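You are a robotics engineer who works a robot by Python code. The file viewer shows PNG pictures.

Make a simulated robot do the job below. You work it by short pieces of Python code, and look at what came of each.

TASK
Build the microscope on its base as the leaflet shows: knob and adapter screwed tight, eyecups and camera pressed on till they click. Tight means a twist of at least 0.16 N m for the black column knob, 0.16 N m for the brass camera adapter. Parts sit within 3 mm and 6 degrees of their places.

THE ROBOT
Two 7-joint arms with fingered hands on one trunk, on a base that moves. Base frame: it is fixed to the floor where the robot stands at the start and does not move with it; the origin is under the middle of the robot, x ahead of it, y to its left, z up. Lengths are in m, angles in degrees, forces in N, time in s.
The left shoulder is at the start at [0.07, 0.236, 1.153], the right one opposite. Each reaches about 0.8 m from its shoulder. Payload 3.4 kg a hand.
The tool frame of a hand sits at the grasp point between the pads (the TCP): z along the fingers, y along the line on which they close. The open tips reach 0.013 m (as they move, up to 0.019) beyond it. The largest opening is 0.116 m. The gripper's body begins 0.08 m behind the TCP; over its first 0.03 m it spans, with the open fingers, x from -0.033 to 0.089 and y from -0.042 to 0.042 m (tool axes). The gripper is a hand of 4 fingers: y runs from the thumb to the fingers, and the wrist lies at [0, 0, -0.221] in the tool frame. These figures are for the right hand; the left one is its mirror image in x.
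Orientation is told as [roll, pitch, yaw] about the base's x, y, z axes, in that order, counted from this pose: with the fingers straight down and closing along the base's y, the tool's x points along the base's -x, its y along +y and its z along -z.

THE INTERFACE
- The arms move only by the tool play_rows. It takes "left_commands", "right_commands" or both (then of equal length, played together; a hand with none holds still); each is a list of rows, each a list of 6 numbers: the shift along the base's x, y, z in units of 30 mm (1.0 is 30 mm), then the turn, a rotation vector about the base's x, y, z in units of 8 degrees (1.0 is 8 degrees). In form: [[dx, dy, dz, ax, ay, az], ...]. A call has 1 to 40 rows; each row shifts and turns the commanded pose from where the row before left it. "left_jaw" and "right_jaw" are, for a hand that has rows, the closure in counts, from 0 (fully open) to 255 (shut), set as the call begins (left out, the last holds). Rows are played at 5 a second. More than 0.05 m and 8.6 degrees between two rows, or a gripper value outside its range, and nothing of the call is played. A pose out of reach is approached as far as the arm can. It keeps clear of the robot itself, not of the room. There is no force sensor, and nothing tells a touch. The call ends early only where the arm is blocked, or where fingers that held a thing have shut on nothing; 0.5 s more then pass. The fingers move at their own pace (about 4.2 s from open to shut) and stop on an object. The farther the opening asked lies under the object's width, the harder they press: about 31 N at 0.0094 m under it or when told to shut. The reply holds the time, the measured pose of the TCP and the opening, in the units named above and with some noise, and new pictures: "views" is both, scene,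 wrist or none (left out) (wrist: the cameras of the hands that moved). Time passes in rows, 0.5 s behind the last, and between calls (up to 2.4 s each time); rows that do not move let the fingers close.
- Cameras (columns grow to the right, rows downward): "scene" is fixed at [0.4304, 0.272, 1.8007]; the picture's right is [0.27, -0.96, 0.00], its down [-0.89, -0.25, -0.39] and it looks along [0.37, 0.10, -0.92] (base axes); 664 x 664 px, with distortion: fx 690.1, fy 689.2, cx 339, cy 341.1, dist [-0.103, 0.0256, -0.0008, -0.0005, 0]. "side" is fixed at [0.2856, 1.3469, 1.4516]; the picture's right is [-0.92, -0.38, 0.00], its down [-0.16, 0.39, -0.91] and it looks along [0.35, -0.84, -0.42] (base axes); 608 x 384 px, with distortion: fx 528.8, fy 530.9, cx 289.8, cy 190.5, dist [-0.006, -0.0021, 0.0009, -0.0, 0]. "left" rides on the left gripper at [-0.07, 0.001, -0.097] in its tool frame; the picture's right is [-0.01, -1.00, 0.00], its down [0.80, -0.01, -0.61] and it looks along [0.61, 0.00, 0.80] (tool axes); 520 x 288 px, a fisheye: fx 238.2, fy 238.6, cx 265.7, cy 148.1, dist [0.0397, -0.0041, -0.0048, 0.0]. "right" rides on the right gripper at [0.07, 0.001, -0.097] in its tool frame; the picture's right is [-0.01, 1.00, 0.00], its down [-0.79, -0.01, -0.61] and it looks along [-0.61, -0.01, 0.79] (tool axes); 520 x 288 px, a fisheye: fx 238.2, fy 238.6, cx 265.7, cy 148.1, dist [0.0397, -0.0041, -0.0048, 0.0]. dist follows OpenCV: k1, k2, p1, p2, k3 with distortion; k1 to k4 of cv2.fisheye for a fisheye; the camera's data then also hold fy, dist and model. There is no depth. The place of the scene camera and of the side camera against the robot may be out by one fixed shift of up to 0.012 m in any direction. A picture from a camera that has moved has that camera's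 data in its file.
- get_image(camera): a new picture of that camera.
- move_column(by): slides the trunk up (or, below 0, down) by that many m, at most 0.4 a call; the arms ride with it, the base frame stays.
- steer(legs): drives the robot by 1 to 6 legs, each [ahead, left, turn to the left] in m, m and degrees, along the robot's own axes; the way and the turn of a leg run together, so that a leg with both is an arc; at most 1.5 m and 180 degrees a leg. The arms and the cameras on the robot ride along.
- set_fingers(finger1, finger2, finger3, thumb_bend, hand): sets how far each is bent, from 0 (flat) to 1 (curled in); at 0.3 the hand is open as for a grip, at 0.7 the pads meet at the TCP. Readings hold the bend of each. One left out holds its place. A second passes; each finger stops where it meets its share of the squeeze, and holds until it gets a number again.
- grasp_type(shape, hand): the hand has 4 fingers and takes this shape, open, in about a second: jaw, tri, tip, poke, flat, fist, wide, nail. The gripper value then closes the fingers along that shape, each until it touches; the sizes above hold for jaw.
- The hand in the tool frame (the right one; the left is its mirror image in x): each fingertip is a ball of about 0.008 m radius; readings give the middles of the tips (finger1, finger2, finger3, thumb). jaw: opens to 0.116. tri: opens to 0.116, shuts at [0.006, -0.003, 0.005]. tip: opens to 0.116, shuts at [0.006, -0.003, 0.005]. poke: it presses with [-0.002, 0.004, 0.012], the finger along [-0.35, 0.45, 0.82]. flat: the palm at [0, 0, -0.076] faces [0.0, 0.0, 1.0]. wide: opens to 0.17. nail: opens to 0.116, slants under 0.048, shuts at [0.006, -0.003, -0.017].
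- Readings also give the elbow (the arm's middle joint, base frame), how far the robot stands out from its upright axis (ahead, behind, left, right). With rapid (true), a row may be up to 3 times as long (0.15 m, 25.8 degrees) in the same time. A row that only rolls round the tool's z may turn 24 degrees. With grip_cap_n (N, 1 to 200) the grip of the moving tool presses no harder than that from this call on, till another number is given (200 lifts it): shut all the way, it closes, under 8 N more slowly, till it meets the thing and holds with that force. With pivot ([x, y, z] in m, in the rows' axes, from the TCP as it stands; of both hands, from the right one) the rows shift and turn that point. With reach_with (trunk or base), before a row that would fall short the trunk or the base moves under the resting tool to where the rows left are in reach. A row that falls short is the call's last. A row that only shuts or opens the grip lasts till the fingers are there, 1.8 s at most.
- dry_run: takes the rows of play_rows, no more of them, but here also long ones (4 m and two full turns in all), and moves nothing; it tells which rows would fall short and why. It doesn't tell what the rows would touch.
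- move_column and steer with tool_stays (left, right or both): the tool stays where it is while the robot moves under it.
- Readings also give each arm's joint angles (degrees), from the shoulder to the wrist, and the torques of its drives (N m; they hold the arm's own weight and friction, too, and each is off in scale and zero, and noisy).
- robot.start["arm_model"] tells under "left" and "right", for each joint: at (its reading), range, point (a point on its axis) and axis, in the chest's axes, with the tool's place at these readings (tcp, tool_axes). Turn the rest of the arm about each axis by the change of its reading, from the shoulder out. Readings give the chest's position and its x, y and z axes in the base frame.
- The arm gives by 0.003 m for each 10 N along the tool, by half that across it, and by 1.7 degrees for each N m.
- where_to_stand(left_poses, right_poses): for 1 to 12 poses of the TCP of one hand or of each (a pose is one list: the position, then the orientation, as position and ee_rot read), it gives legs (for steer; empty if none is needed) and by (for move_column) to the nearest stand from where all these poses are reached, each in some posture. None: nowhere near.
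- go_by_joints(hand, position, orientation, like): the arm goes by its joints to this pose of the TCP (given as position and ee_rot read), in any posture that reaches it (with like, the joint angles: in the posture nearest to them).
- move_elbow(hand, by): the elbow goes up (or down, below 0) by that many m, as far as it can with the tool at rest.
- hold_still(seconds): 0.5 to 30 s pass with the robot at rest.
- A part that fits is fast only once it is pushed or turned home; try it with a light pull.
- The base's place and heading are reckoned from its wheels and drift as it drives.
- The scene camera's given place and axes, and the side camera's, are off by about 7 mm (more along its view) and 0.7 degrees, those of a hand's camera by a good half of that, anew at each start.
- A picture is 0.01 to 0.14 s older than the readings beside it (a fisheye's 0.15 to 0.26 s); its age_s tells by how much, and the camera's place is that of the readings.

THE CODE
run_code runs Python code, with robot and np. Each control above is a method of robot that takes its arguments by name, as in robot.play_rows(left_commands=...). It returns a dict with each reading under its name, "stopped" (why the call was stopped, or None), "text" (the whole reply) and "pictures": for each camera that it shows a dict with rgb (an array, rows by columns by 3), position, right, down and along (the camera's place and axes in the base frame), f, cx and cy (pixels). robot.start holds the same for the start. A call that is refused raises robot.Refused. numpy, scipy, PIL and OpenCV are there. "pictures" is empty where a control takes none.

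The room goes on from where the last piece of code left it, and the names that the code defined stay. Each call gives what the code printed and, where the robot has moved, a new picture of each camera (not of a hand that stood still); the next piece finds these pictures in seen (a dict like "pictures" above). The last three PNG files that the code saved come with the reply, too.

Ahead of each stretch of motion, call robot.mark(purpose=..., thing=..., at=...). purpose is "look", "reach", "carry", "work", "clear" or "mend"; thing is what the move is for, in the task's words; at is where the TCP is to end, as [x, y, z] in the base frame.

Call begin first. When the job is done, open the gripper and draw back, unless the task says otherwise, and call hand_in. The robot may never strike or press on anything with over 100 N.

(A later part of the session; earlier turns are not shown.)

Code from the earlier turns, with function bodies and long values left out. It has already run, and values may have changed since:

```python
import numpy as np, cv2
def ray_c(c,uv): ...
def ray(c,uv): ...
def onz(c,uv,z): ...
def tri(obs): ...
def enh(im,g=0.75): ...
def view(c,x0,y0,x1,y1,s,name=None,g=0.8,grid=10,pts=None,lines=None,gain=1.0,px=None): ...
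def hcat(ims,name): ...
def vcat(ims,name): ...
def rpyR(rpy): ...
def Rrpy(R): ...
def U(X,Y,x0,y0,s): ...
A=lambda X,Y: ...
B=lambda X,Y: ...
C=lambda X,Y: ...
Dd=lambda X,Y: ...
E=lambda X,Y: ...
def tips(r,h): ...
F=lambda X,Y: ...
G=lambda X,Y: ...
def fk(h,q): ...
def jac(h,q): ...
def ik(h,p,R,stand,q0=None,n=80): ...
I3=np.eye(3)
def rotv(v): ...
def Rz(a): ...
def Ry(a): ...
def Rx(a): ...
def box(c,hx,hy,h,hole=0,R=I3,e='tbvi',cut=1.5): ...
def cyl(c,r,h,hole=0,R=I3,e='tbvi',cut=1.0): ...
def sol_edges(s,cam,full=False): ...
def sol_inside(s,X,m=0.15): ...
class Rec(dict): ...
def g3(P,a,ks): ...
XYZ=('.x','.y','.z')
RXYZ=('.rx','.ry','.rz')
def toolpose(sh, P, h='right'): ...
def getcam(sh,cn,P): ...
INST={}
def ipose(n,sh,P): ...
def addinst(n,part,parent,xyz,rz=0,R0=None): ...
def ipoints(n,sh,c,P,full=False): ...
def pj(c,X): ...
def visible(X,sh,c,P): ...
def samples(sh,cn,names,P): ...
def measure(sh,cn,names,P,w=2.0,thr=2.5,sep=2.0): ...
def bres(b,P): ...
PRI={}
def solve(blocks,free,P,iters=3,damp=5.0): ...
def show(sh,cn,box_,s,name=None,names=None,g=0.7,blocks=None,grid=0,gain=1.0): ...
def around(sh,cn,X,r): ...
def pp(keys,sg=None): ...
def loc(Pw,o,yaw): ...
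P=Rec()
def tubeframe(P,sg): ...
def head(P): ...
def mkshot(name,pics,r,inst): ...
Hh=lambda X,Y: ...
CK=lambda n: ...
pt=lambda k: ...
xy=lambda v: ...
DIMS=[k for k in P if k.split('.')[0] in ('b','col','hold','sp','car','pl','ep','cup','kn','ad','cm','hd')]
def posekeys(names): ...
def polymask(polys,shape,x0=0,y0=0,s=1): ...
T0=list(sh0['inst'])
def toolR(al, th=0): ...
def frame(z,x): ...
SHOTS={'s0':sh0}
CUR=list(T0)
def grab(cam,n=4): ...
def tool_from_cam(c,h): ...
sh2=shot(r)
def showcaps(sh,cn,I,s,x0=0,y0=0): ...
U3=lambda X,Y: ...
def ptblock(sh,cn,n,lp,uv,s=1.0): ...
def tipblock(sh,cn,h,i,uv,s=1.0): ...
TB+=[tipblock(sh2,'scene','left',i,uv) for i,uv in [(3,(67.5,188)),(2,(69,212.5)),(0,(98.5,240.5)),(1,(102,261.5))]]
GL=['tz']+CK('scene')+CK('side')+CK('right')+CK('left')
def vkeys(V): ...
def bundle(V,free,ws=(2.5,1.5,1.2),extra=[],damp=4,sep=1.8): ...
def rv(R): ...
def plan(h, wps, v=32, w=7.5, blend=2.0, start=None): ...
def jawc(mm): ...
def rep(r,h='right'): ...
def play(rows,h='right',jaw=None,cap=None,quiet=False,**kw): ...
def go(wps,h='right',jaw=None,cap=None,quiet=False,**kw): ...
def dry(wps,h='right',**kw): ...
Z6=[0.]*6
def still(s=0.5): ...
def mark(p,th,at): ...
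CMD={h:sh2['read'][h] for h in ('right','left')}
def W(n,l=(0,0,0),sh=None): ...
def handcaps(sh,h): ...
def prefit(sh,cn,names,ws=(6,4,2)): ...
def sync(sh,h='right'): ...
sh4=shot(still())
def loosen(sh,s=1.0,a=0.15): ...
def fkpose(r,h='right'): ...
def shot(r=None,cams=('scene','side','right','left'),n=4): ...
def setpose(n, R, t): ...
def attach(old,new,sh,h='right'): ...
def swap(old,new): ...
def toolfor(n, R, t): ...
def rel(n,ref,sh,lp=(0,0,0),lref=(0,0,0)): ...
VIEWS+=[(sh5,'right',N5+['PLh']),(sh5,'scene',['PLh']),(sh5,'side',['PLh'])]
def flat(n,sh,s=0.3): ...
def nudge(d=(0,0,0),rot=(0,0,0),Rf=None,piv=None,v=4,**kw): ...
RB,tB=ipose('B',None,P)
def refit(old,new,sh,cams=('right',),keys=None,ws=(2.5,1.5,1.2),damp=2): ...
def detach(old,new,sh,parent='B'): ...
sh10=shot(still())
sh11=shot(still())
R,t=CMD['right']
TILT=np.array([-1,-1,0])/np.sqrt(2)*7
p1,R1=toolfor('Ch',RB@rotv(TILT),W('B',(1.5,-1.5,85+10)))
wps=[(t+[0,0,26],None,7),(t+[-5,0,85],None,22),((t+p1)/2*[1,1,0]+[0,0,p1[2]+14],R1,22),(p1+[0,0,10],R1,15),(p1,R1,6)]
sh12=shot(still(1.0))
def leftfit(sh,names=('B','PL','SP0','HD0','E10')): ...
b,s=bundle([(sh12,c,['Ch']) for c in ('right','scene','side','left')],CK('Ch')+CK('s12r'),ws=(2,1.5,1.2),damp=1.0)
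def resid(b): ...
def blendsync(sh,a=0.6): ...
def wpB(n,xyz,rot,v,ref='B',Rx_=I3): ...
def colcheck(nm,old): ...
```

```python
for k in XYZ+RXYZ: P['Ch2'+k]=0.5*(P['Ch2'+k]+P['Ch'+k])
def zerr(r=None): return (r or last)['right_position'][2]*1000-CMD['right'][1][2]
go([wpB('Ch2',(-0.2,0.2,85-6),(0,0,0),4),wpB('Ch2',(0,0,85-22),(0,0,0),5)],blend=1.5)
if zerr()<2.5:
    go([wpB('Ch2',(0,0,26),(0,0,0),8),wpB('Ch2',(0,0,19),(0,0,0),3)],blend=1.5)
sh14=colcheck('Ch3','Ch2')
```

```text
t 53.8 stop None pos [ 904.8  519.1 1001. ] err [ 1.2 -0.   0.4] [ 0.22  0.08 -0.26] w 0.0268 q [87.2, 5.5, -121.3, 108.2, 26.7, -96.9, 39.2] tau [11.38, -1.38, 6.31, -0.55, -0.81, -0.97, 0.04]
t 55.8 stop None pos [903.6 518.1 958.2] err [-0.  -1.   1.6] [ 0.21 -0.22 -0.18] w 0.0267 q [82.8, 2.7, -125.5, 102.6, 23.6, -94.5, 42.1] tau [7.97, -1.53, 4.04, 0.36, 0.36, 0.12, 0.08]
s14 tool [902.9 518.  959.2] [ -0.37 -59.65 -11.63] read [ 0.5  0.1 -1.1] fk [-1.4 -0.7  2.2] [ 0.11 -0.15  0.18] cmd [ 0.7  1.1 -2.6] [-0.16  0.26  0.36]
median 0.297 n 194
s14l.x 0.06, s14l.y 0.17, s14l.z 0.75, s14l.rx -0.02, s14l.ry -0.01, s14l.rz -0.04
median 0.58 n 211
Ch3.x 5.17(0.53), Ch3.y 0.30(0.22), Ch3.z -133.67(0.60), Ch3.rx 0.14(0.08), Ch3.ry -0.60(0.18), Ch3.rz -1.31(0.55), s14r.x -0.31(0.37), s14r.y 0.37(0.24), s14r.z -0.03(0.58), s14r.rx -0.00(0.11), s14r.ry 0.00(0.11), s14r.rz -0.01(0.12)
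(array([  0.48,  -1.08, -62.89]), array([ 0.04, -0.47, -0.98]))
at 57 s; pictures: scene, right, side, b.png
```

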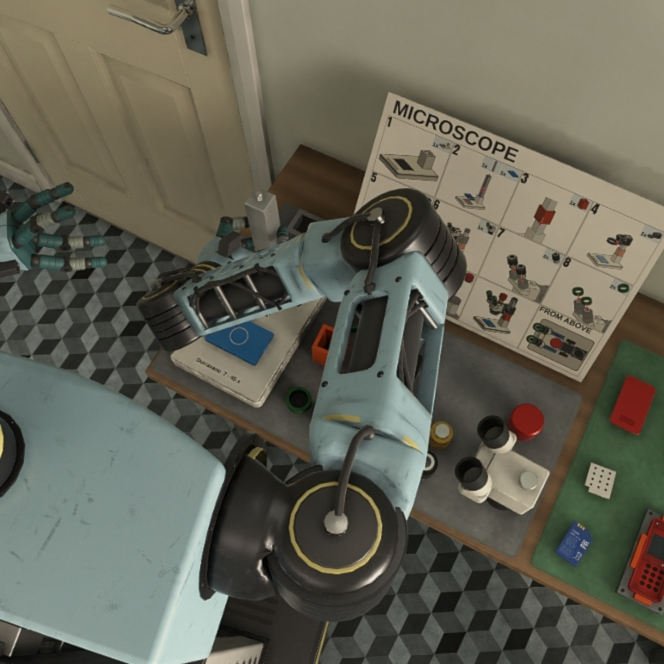

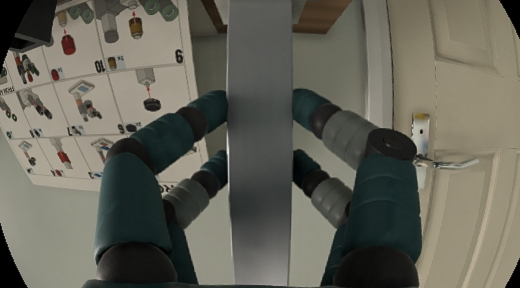

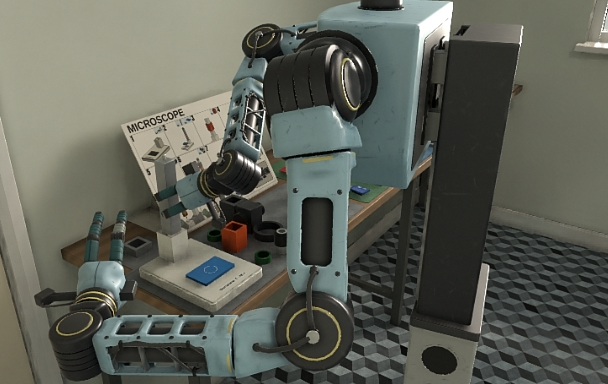

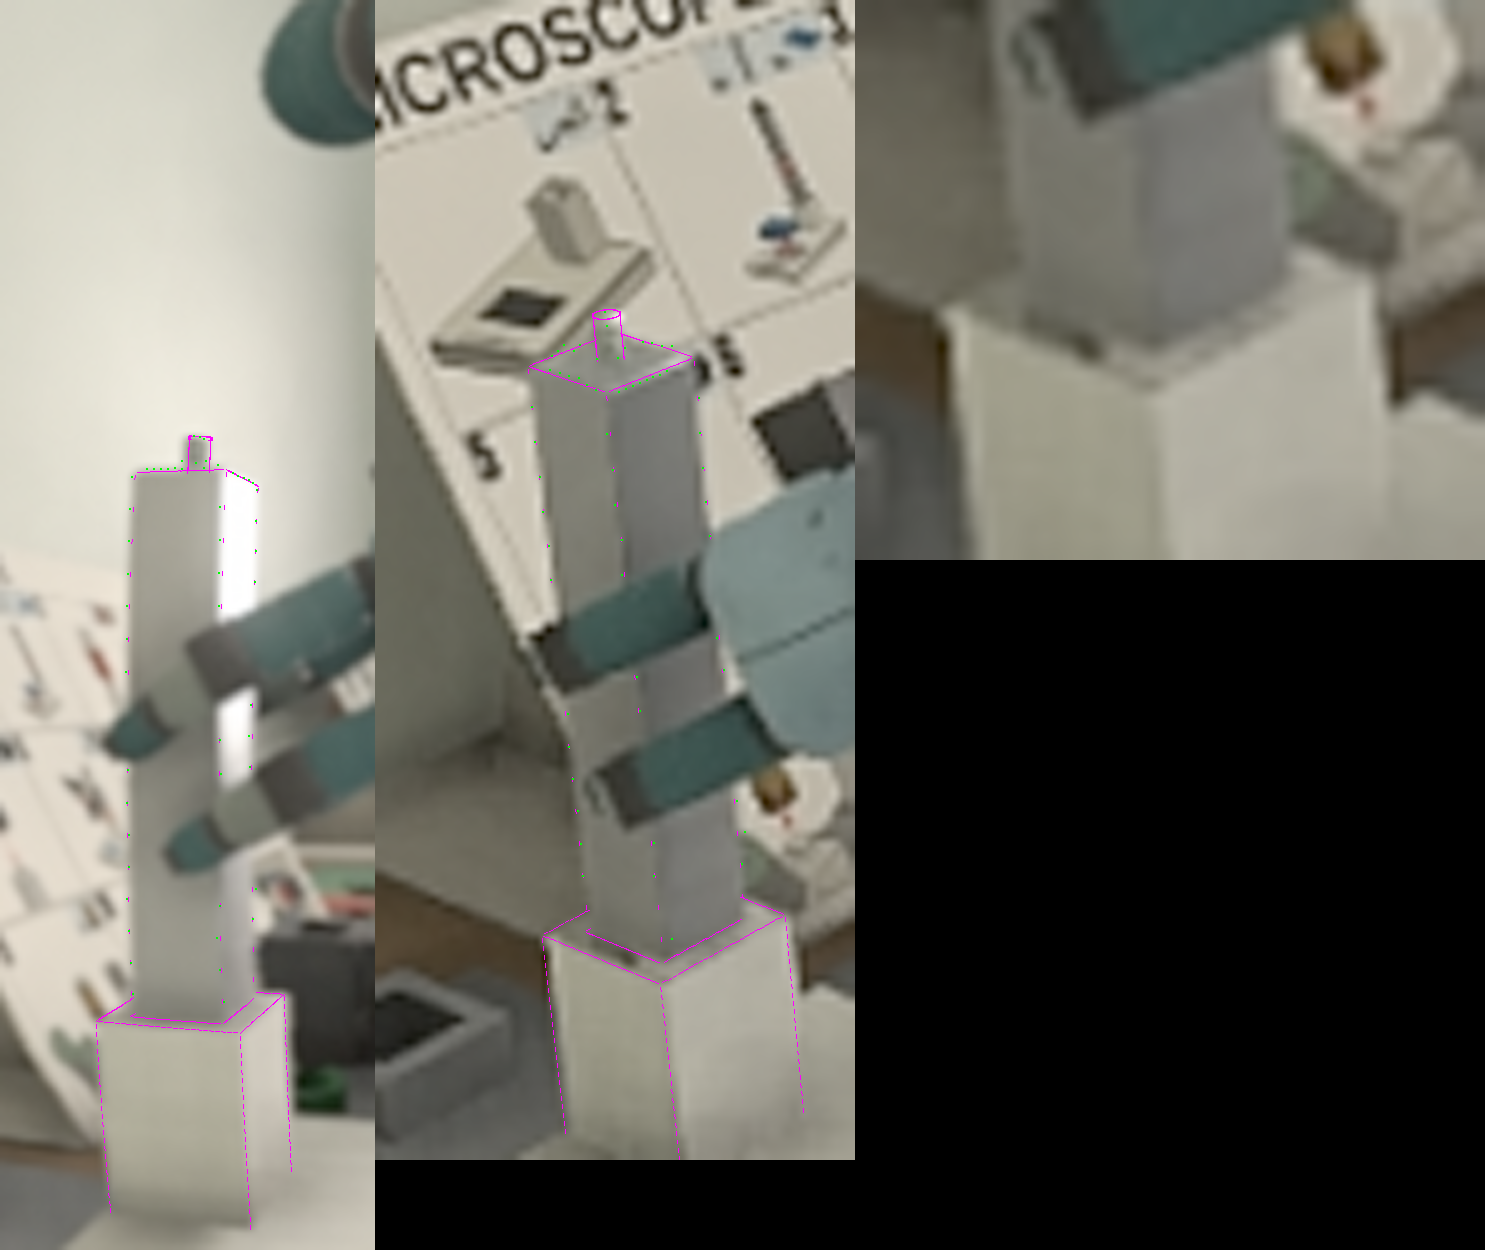

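```python
def freezeB(nm):
    INST[nm]=dict(INST['B'])
    for k in XYZ+RXYZ: P[nm+k]=P['B'+k]
    for s_ in SHOTS.values(): s_['inst']=[nm if n=='B' else n for n in s_['inst']]
    for i,(a,b_,c_) in enumerate(VIEWS): VIEWS[i]=(a,b_,[nm if n=='B' else n for n in c_])
freezeB('B0'); T0=['B0' if n=='B' else n for n in T0]
addinst('C','col','B',(0,0,22.2)); swap('Ch3','C')
R,t=CMD['right']
mark('clear','column',t+RB@[-50,0,10])
play([[0,0,2/30,0,0,0]],jaw=jawc(55)); play([Z6]*2)
Rg=toolR(P['SP0.rz']+180,45); pre=W('SP0',(-8,0,36+42))
if last['right_width']>0.045:
    wps=[(t+RB@[-50,0,8],None,18),(pre+[0,10,40],Rg),(pre,Rg,16)]
    dry(wps); mark('reach','orange spacer',W('SP0',(-3,0,36)))
    go(wps)
    sh15=shot(still())
    show(sh15,'right',(0,0,520,288),3,'a.png')
```

```text
t 57.5 stop None pos [904.4 518.9 957.3] err [ 0.8 -0.2 -1.3] [ 0.17  0.1  -0.15] w 0.0522 q [82.8, 2.8, -125.4, 102.6, 23.7, -94.4, 42.0] tau [11.21, -1.1, 5.64, 0.16, -0.39, -0.64, 0.04]
t 58.0 stop None pos [904.3 518.9 957.5] err [ 0.7 -0.2 -1.1] [ 0.17  0.1  -0.15] w 0.055 q [82.8, 2.8, -125.4, 102.6, 23.7, -94.4, 42.0] tau [10.93, -1.5, 5.72, -0.2, -0.45, -0.62, 0.09]
12 every row is in reach
right fingertips at the last pose, as now bent (base frame): [[0.805, 0.441, 0.864], [0.831, 0.437, 0.891], [0.82, 0.366, 0.891], [0.795, 0.37, 0.864]]
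t 61.0 stop None pos [810.5 403.4 880.5] err [ 1.7 -0.2 -0.9] [-0.15 -0.08  0.11] w 0.055 q [71.5, 31.5, -129.8, 122.9, 5.7, -87.5, 38.2] tau [8.25, -0.75, 4.45, 1.52, -0.43, -0.43, 0.07]
s15 tool [809.6 402.8 881. ] [ -0.11 -45.14  -8.3 ] read [ 0.8  0.6 -0.5] fk [-0.3 -0.2  0.4] [ 0.09 -0.12  0.12] cmd [-0.8  0.9  0.3] [ 0.09  0.12 -0.17]
at 61 s; pictures: scene, right, side, a.png
```

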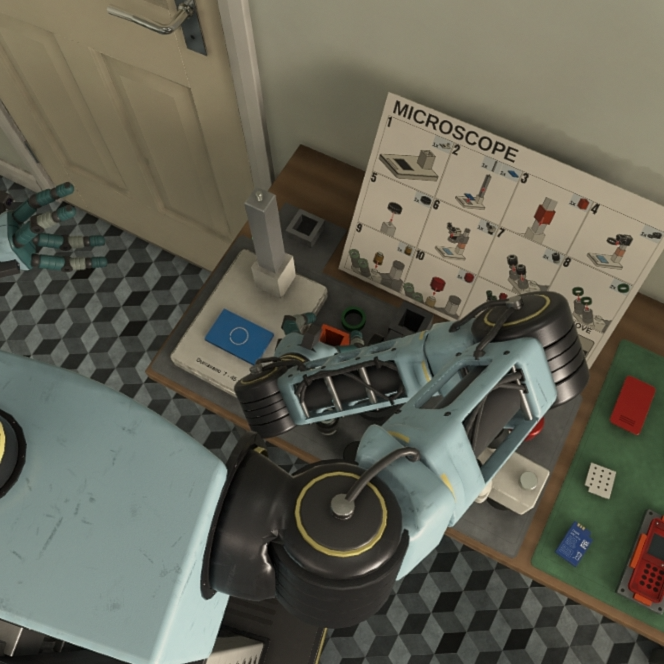

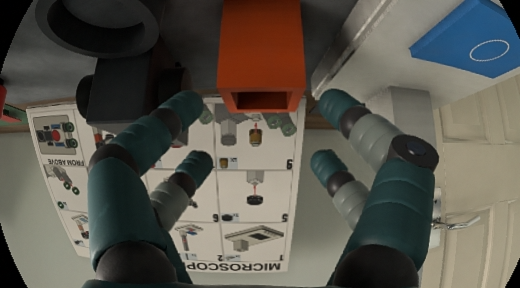

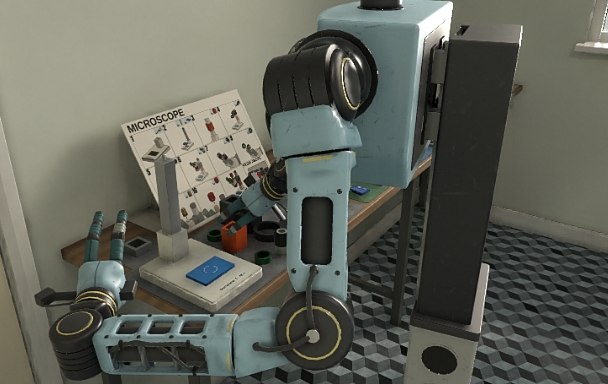

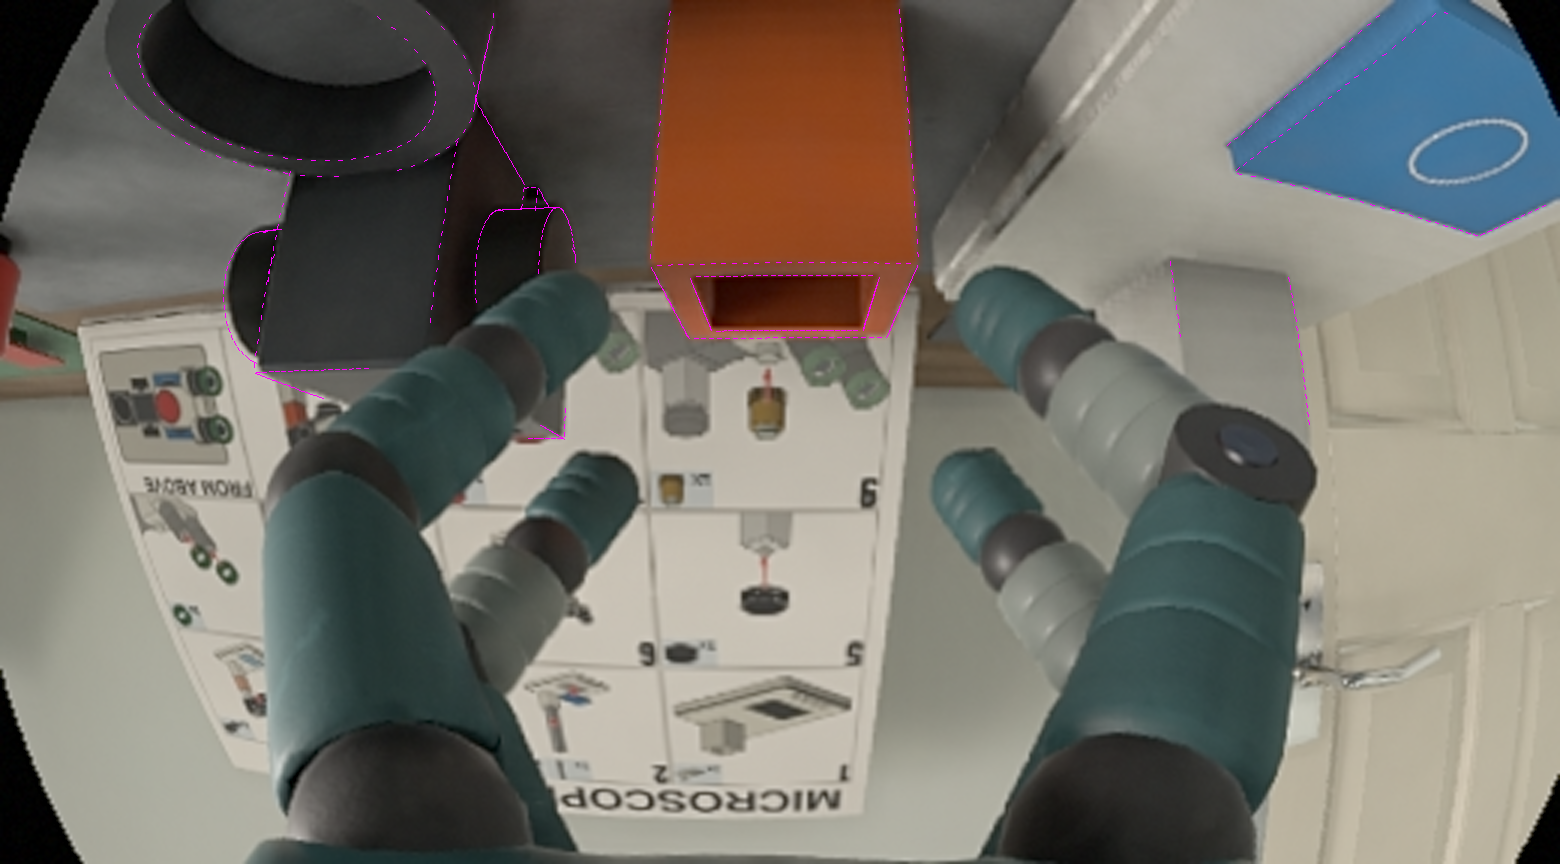

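```python
leftfit(sh15,('HD0','E10','SP0','HO'))
N15=['B','C','PL','SP0','CAR0']
VIEWS+=[(sh15,'right',N15),(sh15,'scene',['B','C','PL']),(sh15,'side',['B','C','PL']),(sh15,'left',['B','C','PL','SP0','HD0'])]
XK=CK('PLh')+posekeys(['B'])+['C.z','C.rx','C.ry','C.rz','PL.x','PL.y','PL.z','PL.rz']
P['PL.rx']=P['PL.ry']=0
DIMS=[k for k in DIMS if k not in('b.h','b.xb','b.xf','b.hy')]
bl,sg=bundle(VIEWS,DIMS+posekeys(T0)+GL+vkeys(VIEWS)+XK,extra=TB+[flat('PLh',sh4)],ws=(2,1.5,1.2))
pp(DIMS,sg); pp(posekeys(['B0','SP0','CAR0'])+XK+['tz']+CK('right')+CK('s15r'),sg)
blendsync(sh15,0.4)
Rg=toolR(P['SP0.rz']+180,45); tg=W('SP0',(-3,0,36))
go([(tg+[0,0,10],Rg,14),(tg,Rg,7)],jaw=jawc(53))
play([Z6]*2,jaw=255,cap=25); print(last['right_fingertips'])
sh16=shot(still())
show(sh16,'right',(0,0,520,288),3,'a.png')
```

```text
median 0.28 n 112
s15l.x -0.32, s15l.y -0.24, s15l.z 0.54, s15l.rx -0.03, s15l.ry -0.03, s15l.rz -0.07
median 0.319 n 7085
b.sh 85.10(0.19), b.so 22.94(0.05), b.si 15.03(0.05), b.rx -110.19(0.20), b.rhx 29.04(0.10), b.rhy 45.16(0.10), b.rz 21.77(0.19), col.w 14.76(0.06), col.h 226.70(0.43), col.sr 3.19(0.21), col.sh 13.33(0.42), hold.w 23.99(0.14), hold.h 20.08(0.25), sp.w 21.00(0.04), sp.i 15.37(0.05), sp.h 54.85(0.13), car.w 25.06(0.11), car.i 15.18(0.11), car.h 65.10(0.17), car.bx -74.84(0.25), car.bw 21.51(0.13), car.kx -50.37(0.26), car.kz 37.95(0.21), car.kr 17.26(0.16), car.k0 27.06(0.23), car.k1 41.56(0.13), car.cx -110.21(0.25), car.ro 36.88(0.09), car.ri 29.28(0.10), car.rh 19.83(0.14), pl.hx 29.01(0.07), pl.hy 45.03(0.10), pl.h 8.47(0.18), ep.r0 14.25(0.14), ep.h0 21.58(0.15), ep.r1 17.97(0.05), ep.h1 47.81(0.16), ep.r2 11.97(0.07), ep.h2 54.01(0.15), ep.r3 8.30(0.06), cup.r 19.00(0.09), cup.i 14.38(0.08), cup.h 14.99(0.16), kn.r 20.89(0.13), kn.h 20.36(0.26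), ad.r 16.18(0.10), ad.h 36.07(0.29), ad.r2 10.12(0.15), ad.h2 43.33(0.32), cm.r0 17.43(0.32), cm.h0 9.79(0.28), cm.r 23.94(0.07), cm.h 41.91(0.21), hd.r 28.79(0.11), hd.h0 39.17(0.33), hd.h1 92.83(0.31), hd.xb 31.75(0.25), hd.xf -40.11(0.30), hd.w 28.67(0.10), hd.sx 12.69(0.31), hd.sr 11.81(0.14), hd.sh 104.96(0.40), hd.bx -43.06(0.36), hd.bhx 18.98(0.29), hd.bw 51.74(0.15), hd.b0 73.33(0.28), hd.b1 90.39(0.30), hd.tx -63.05(0.40), hd.ty 32.00(0.13), hd.tz 123.26(0.31), hd.ta 29.07(0.67), hd.tr 18.49(0.12), hd.ti 16.44(0.25), hd.tl 24.94(0.48), kn.h0 5.94(0.36)
B0.x 907.32(0.49), B0.y 518.72(0.43), B0.rz -12.63(0.09), SP0.x 816.97(0.45), SP0.y 402.50(0.42), SP0.rz -8.54(0.16), CAR0.x 875.17(0.53), CAR0.y 294.97(0.48), CAR0.rz -12.69(0.11), PLh.x 0.84(0.44), PLh.y -1.83(0.45), PLh.z -13.59(0.66), PLh.rx -0.69(0.16), PLh.ry -0.29(0.23), PLh.rz -0.06(0.13), B.x 906.09(0.49), B.y 518.08(0.44), B.rz -12.92(0.13), C.z 22.11(0.40), C.rx 0.07(0.06), C.ry -0.05(0.07), C.rz -0.32(0.49), PL.x -109.69(0.23), PL.y 0.20(0.20), PL.z 19.45(0.27), PL.rz 0.08(0.23), tz 803.11(0.72), right.x -0.73(0.47), right.y 2.17(0.46), right.z 0.10(0.63), right.rx -0.10(0.06), right.ry -0.03(0.07), right.rz -0.15(0.09), s15r.x -0.16(0.52), s15r.y 0.09(0.49), s15r.z 0.28(0.44), s15r.rx -0.03(0.08), s15r.ry -0.04(0.08), s15r.rz -0.03(0.07)
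t 63.1 stop None pos [814.3 402.4 838.9] err [ 0.3 -0.6 -0.2] [0.11 0.29 0.01] w 0.0536 q [61.4, 32.4, -125.0, 114.3, -0.6, -83.3, 35.2] tau [7.83, -0.09, 4.34, 1.85, -0.45, -0.38, 0.06]
t 64.5 stop None pos [813.5 402.5 837.7] err [-0.5 -0.5 -1.4] [0.18 0.28 0.08] w 0.0365 q [61.3, 32.4, -125.0, 114.2, -0.7, -83.2, 35.3] tau [7.89, -0.93, 4.25, 2.32, -0.41, -0.43, 0.07]
[[0.0195, 0.0279, 0.005], [-0.0189, 0.0251, 0.0042], [-0.0191, -0.0247, 0.0044], [0.0185, -0.0246, 0.0037]]
s16 tool [814.  402.7 838.3] [  0.28 -44.79  -8.63] read [-0.6 -0.1 -0.6] fk [-1.3 -0.4  0.7] [ 0.13 -0.16  0.06] cmd [0.  0.3 0.8] [-0.22 -0.17 -0.11]
at 65 s; pictures: scene, right, side, a.png
```

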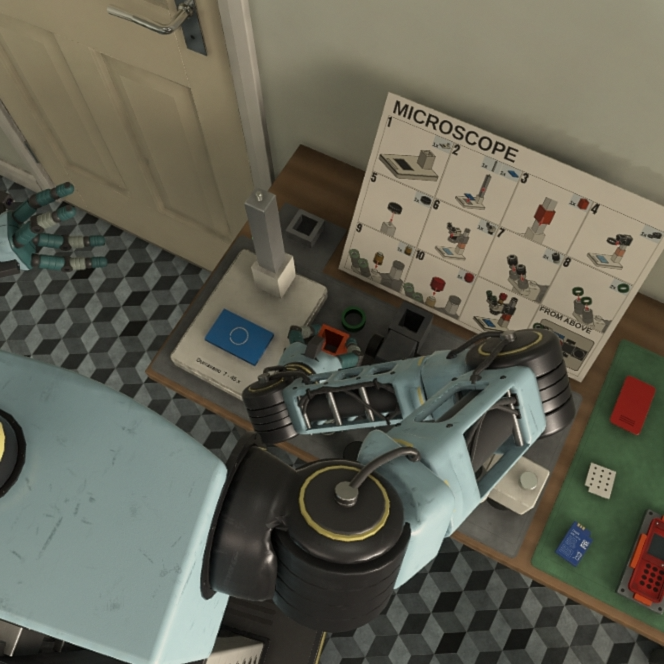

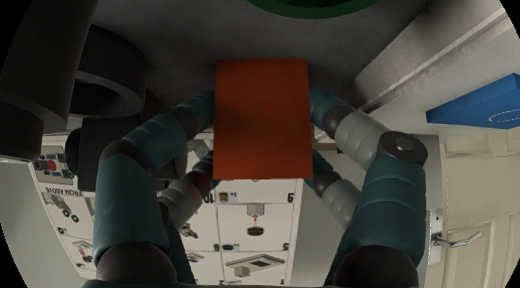

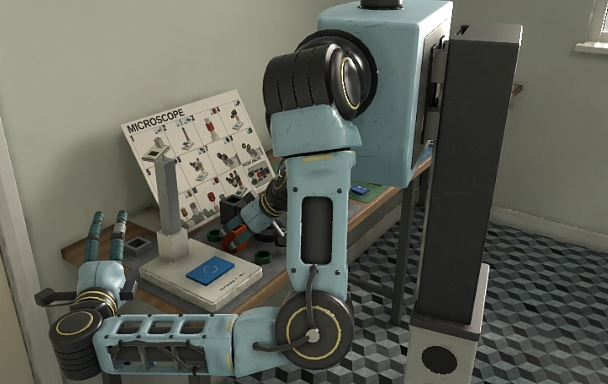

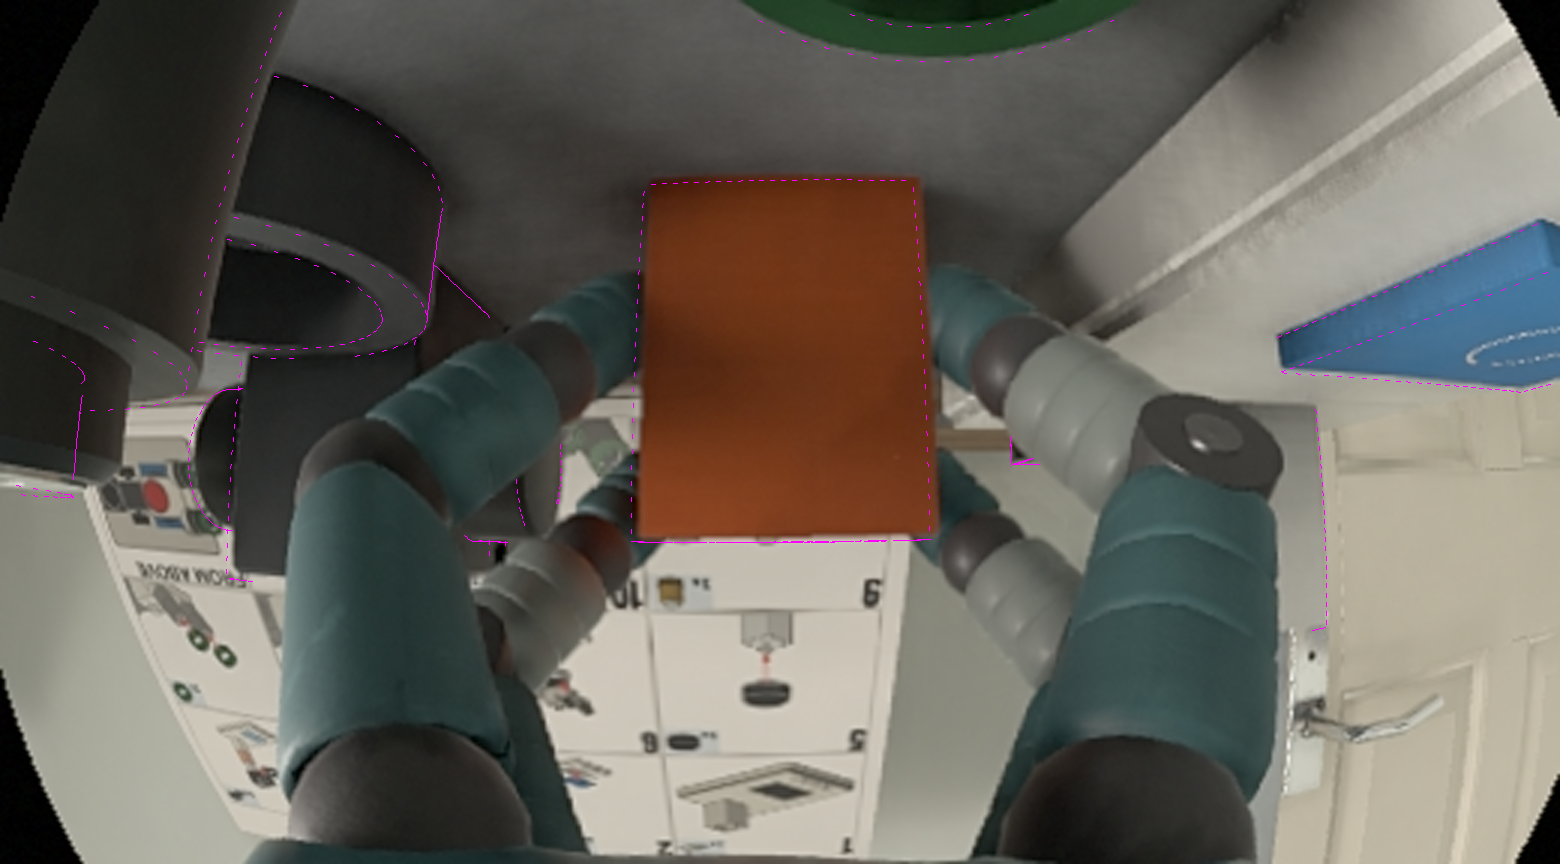

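```python
prefit(sh16,'right',['CAR0','U10','PL','B'],ws=(4,2,1.5))
attach('SP0','SPh',sh16); swap('SP0','SPh'); sh16['inst']=list(CUR)
b,s=bundle([(sh16,'right',['SPh']),(sh16,'scene',['SPh'])],CK('SPh'),ws=(3,2,1.5),damp=1); pp(CK('SPh'),s)
R,t=CMD['right']; RB=ipose('B',None,P)[0]; CT=P['C.z']+P['col.h']
TILT=np.array([-1,1,0])/np.sqrt(2)*7
wps=[(t+[0,1,50],None,12),(t+[5,15,190],None,30),wpB('SPh',(-25,-40,CT+32),TILT*.7,30),wpB('SPh',(1.3,1.3,CT+26),TILT,18),wpB('SPh',(1.3,1.3,CT+7),TILT,6)]
dry(wps); mark('carry','orange spacer',W('B',(-3,0,85+36)))
go(wps)
sh17=shot(still(1.0)); print(last['right_fingertips'])
def topviews(sh,names,b=None,X=None):
    X=W('B',(0,0,CT+10)) if X is None else X
    return hcat([show(sh,'left',around(sh,'left',X,40),7,names=names,blocks=b).rotate(90,expand=True),show(sh,'side',around(sh,'side',X,28),9,names=names,blocks=b),show(sh,'scene',around(sh,'scene',X,40),6.5,names=names,blocks=b)],'b.png')
leftfit(sh17,('B','PL','HD0','E10','HO'))
show(sh17,'right',(150,0,380,200),5,'a.png'); topviews(sh17,['C','SPh'])
```

```text
median 0.625 n 265
s16r.x -0.53, s16r.y -0.30, s16r.z 0.98, s16r.rx -0.03, s16r.ry -0.17, s16r.rz -0.12
median 0.261 n 156
SPh.x 2.70(0.34), SPh.y 1.02(0.15), SPh.z -36.34(0.12), SPh.rx -0.14(0.15), SPh.ry 0.39(0.43), SPh.rz -0.95(0.33)
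22 every row is in reach
right fingertips at the last pose, as now bent (base frame): [[0.902, 0.549, 1.077], [0.93, 0.544, 1.102], [0.92, 0.494, 1.106], [0.892, 0.498, 1.082]]
t 69.7 stop None pos [ 908.2  522.5 1095.6] err [-0.1  1.6  0.3] [0.19 0.04 0.21] w 0.0365 q [91.9, 14.2, -96.4, 109.1, 52.1, -98.7, 13.8] tau [11.23, -1.1, 7.11, -0.53, -0.53, -0.28, 0.12]
s17 tool [ 908.4  522.  1095.5] [ -5.66 -40.07  -7.86] read [-0.3  0.4  0.1] fk [-1.6 -2.   0.1] [ 0.09  0.03 -0.17] cmd [-0.1 -1.  -0.2] [-0.22 -0.06 -0.27]
[[0.0195, 0.0279, 0.005], [-0.0189, 0.0251, 0.0042], [-0.0191, -0.0247, 0.0044], [0.0185, -0.0246, 0.0037]]
median 0.25 n 278
s17l.x -0.50, s17l.y -0.15, s17l.z 0.64, s17l.rx -0.03, s17l.ry 0.02, s17l.rz -0.03
at 71 s; pictures: scene, right, side, a.png, b.png
```

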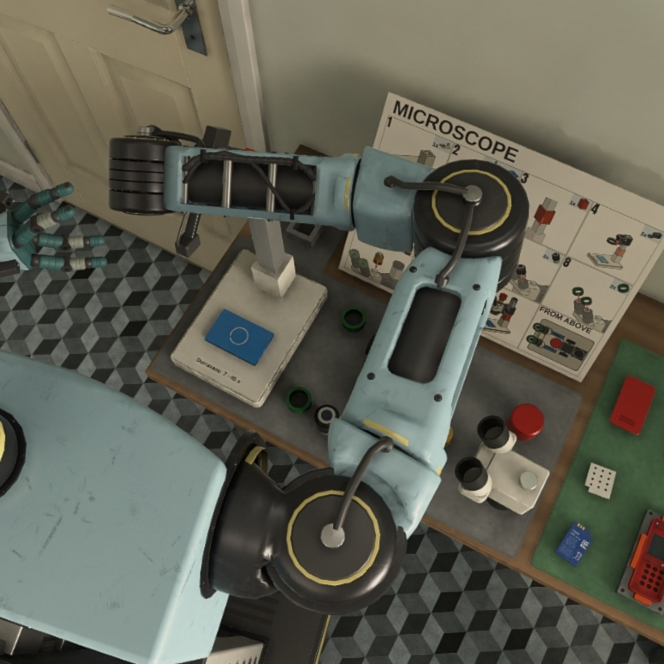

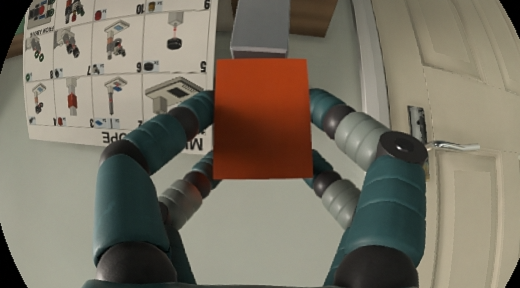

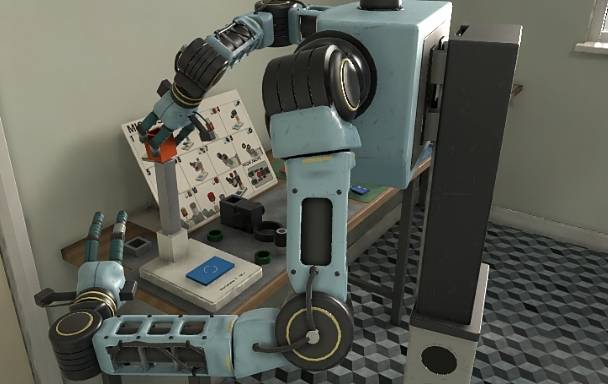

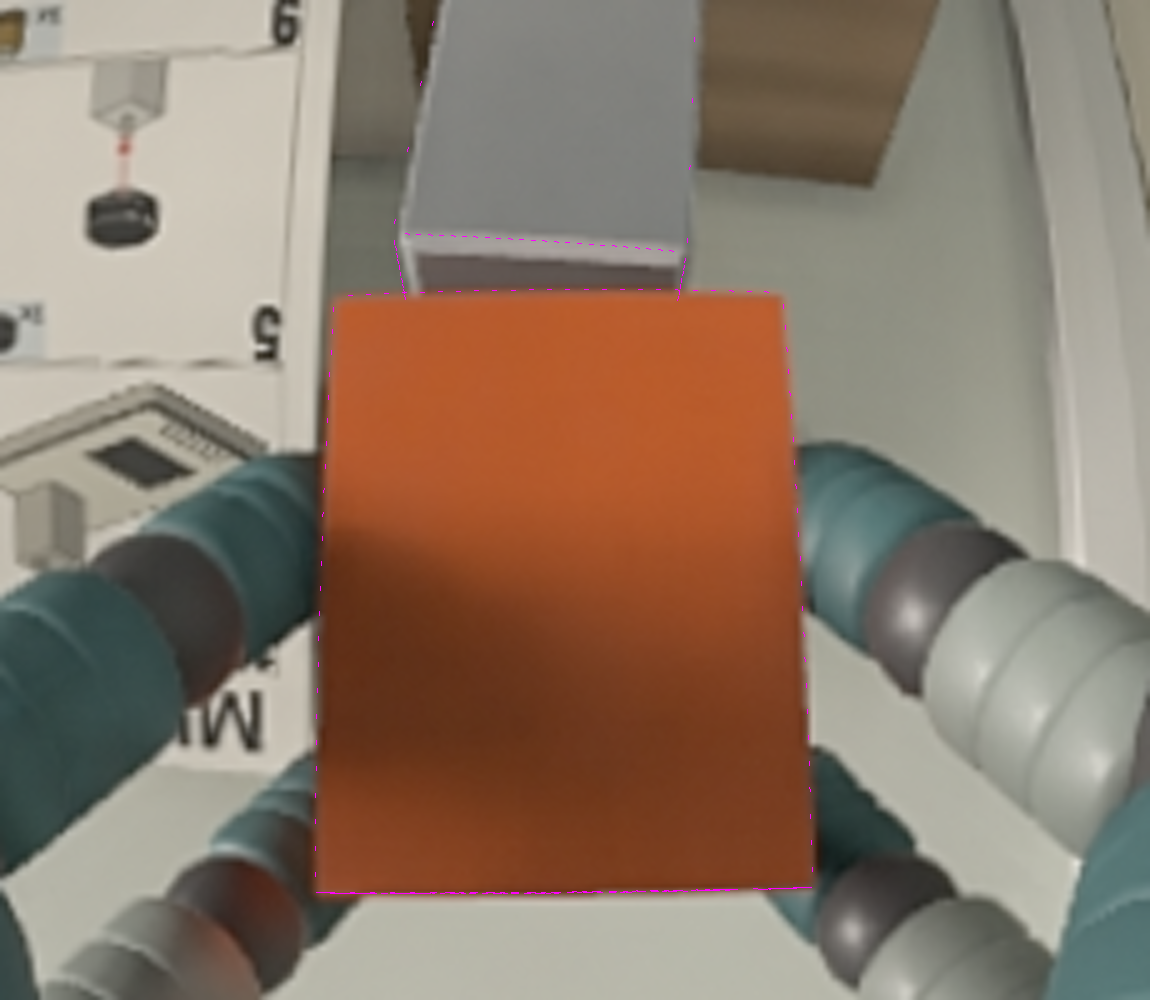

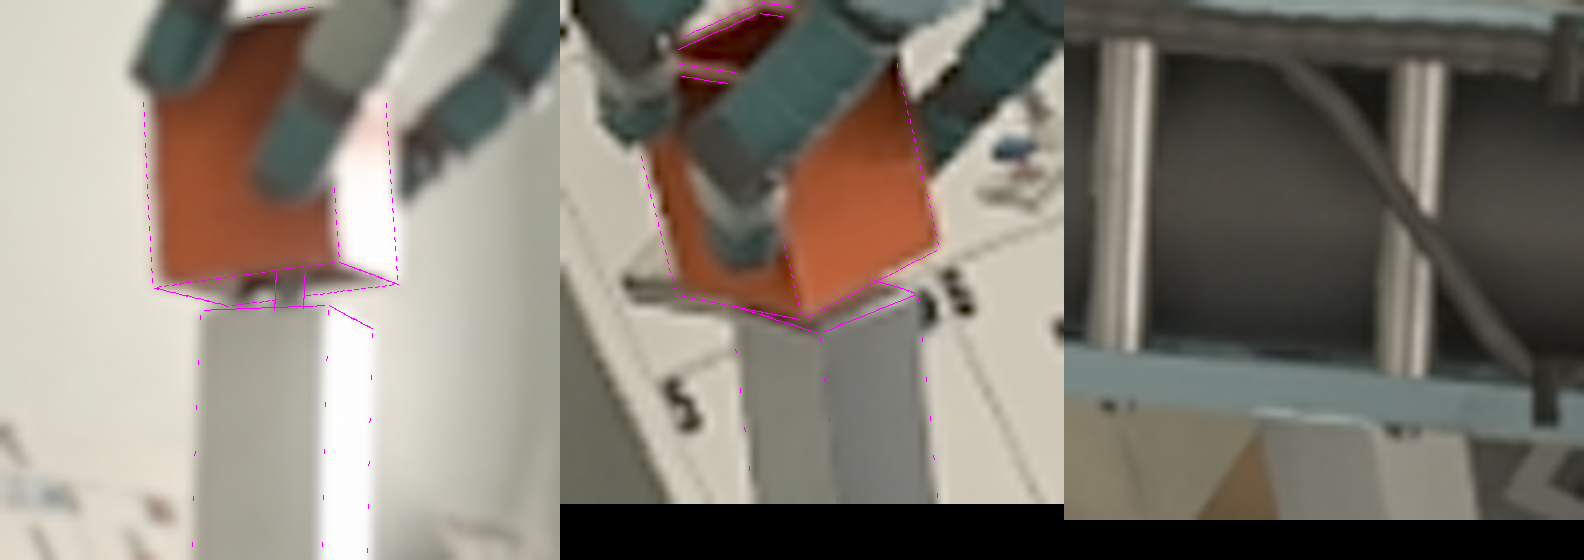

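```python
P['col.h']=227.6; CT=P['C.z']+P['col.h']
sh17['skip']={('right','C'):('0t0','0t1','0t2','0t3')}
b,s=bundle([(sh17,c,['SPh','C']) for c in ('right','side','left')]+[(sh16,'right',['SPh']),(sh16,'scene',['SPh'])],CK('SPh')+CK('s17r')+CK('s17l'),ws=(2.5,1.5,1.2),damp=1.0); pp(CK('SPh')+CK('s17r')+CK('s17l'),s)
print(rel('SPh','C',sh17,lref=(0,0,P['col.h'])),TILT); resid(b)
topviews(sh17,['C','SPh'],b);
```

```text
median 0.429 n 454
SPh.x 2.59(0.22), SPh.y 0.92(0.10), SPh.z -36.15(0.08), SPh.rx -0.24(0.10), SPh.ry 0.40(0.31), SPh.rz -1.27(0.25), s17r.x -0.43(0.25), s17r.y -0.48(0.19), s17r.z 0.26(0.34), s17r.rx -0.02(0.11), s17r.ry -0.00(0.12), s17r.rz -0.01(0.12), s17l.x -0.43(0.33), s17l.y -0.13(0.56), s17l.z 0.56(0.41), s17l.rx -0.03(0.07), s17l.ry -0.03(0.07), s17l.rz -0.03(0.07)
(array([0.92, 2.1 , 6.74]), array([-4.97,  5.06,  0.28])) [-4.9497  4.9497  0.    ]
right SPh {'0b1': (0.13, 23), '0v1': (0.13, 24), '0v2': (0.07, 21)}
right C {'0v1': (0.14, 4), '0v2': (-0.1, 4)}
side SPh {'0b0': (0.23, 1), '0b1': (0.03, 8), '0v0': (-0.05, 14), '0v1': (-0.09, 7), '0v2': (-0.08, 18)}
side C {'0t1': (0.52, 8), '0v0': (0.08, 15), '0v1': (-0.05, 16), '0v2': (0.09, 14)}
left SPh {'0b0': (-0.27, 11), '0b1': (-0.25, 2), '0b2': (0.01, 2), '0t0': (0.21, 10), '0v0': (0.01, 17), '0v1': (0.18, 7), '0v2': (-0.1, 18)}
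left C {'0t1': (-0.36, 5), '0v0': (0.04, 16), '0v1': (0.19, 12), '0v2': (-0.36, 15), '1v0': (0.47, 2), '1v1': (-0.28, 2)}
right SPh {'0b1': (-0.27, 24), '0v1': (-0.03, 24), '0v2': (-0.03, 24)}
scene SPh {'0i0': (-0.06, 5), '0i1': (0.1, 4), '0i2': (-0.05, 12), '0i3': (-0.05, 11), '0t0': (-0.14, 11), '0t1': (1.37, 4), '0t2': (-0.38, 16), '0t3': (0.0, 23)}
at 71 s; pictures: b.png
```

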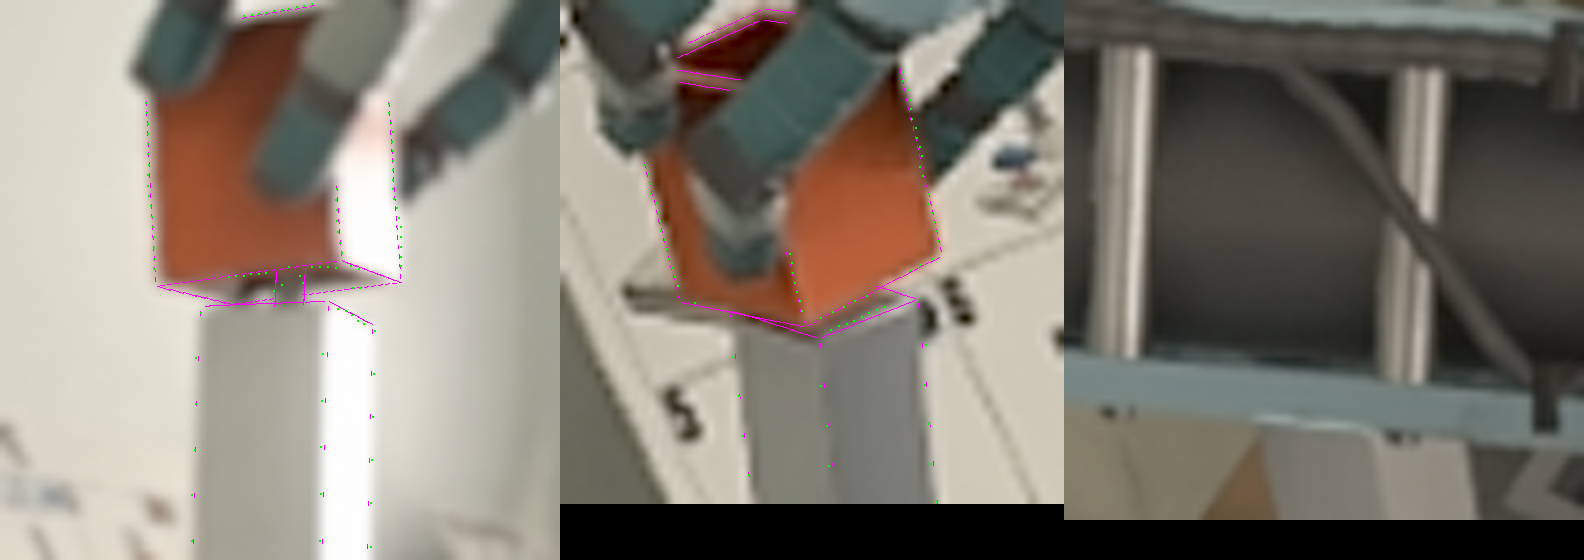

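```python
blendsync(sh17,0.5); H=P['col.h']
go([wpB('SPh',(1.3,1.3,H+0.8),TILT,2,'C'),wpB('SPh',(-1.0,-1.0,H+0.2),TILT,1.3,'C'),wpB('SPh',(-0.9,-0.9,H-2.5),TILT*0.9,1.5,'C'),wpB('SPh',(-0.5,-0.5,H-4.5),TILT*0.6,2,'C')],blend=1)
sh18=shot(still()); leftfit(sh18,('B','PL','HD0','E10','HO'))
sh18['skip']=sh17['skip']
b=refit('SPh','SPh2',sh18,damp=0.5)
b,s=bundle([(sh18,c,['SPh2','C']) for c in ('right','side','left')]+[(sh18,'scene',['C'])],CK('s18r')+['C.rx','C.ry'],ws=(2.5,1.5,1.2),damp=1.0); pp(CK('s18r')+['C.rx','C.ry'],s)
print(rel('SPh2','C',sh18,lref=(0,0,P['col.h'])))
topviews(sh18,['C','SPh2'],b);
```

```text
t 73.2 stop None pos [ 904.   519.6 1084.1] err [-0.5  1.2 -0.5] [ 0.07  0.11 -0.23] w 0.0365 q [90.6, 15.3, -98.3, 111.9, 48.1, -98.2, 17.7] tau [10.9, -0.44, 6.84, -0.28, -0.5, -0.32, 0.1]
s18 tool [ 903.8  519.3 1084.6] [ -3.23 -42.22 -10.  ] read [ 0.1  0.1 -0.6] fk [-1.2 -2.5  0.2] [ 0.11 -0.08 -0.03] cmd [ 0.6 -0.9 -0.1] [-0.04 -0.09  0.25]
median 0.251 n 277
s18l.x -0.54, s18l.y -0.09, s18l.z 0.59, s18l.rx -0.03, s18l.ry 0.01, s18l.rz -0.03
median 0.356 n 72
SPh2.x 2.59(0.24), SPh2.y 0.94(0.14), SPh2.z -36.00(0.12), SPh2.rx -0.26(0.13), SPh2.ry 0.24(0.38), SPh2.rz -1.23(0.37)
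median 0.434 n 287
s18r.x 0.02(0.19), s18r.y -0.83(0.33), s18r.z 0.09(0.24), s18r.rx -0.01(0.12), s18r.ry -0.00(0.12), s18r.rz -0.00(0.12), C.rx 0.16(0.09), C.ry -0.33(0.08)
(array([-0.1 , -0.15, -4.2 ]), array([-3.06,  3.2 , -0.2 ]))
at 74 s; pictures: scene, right, side, b.png
```

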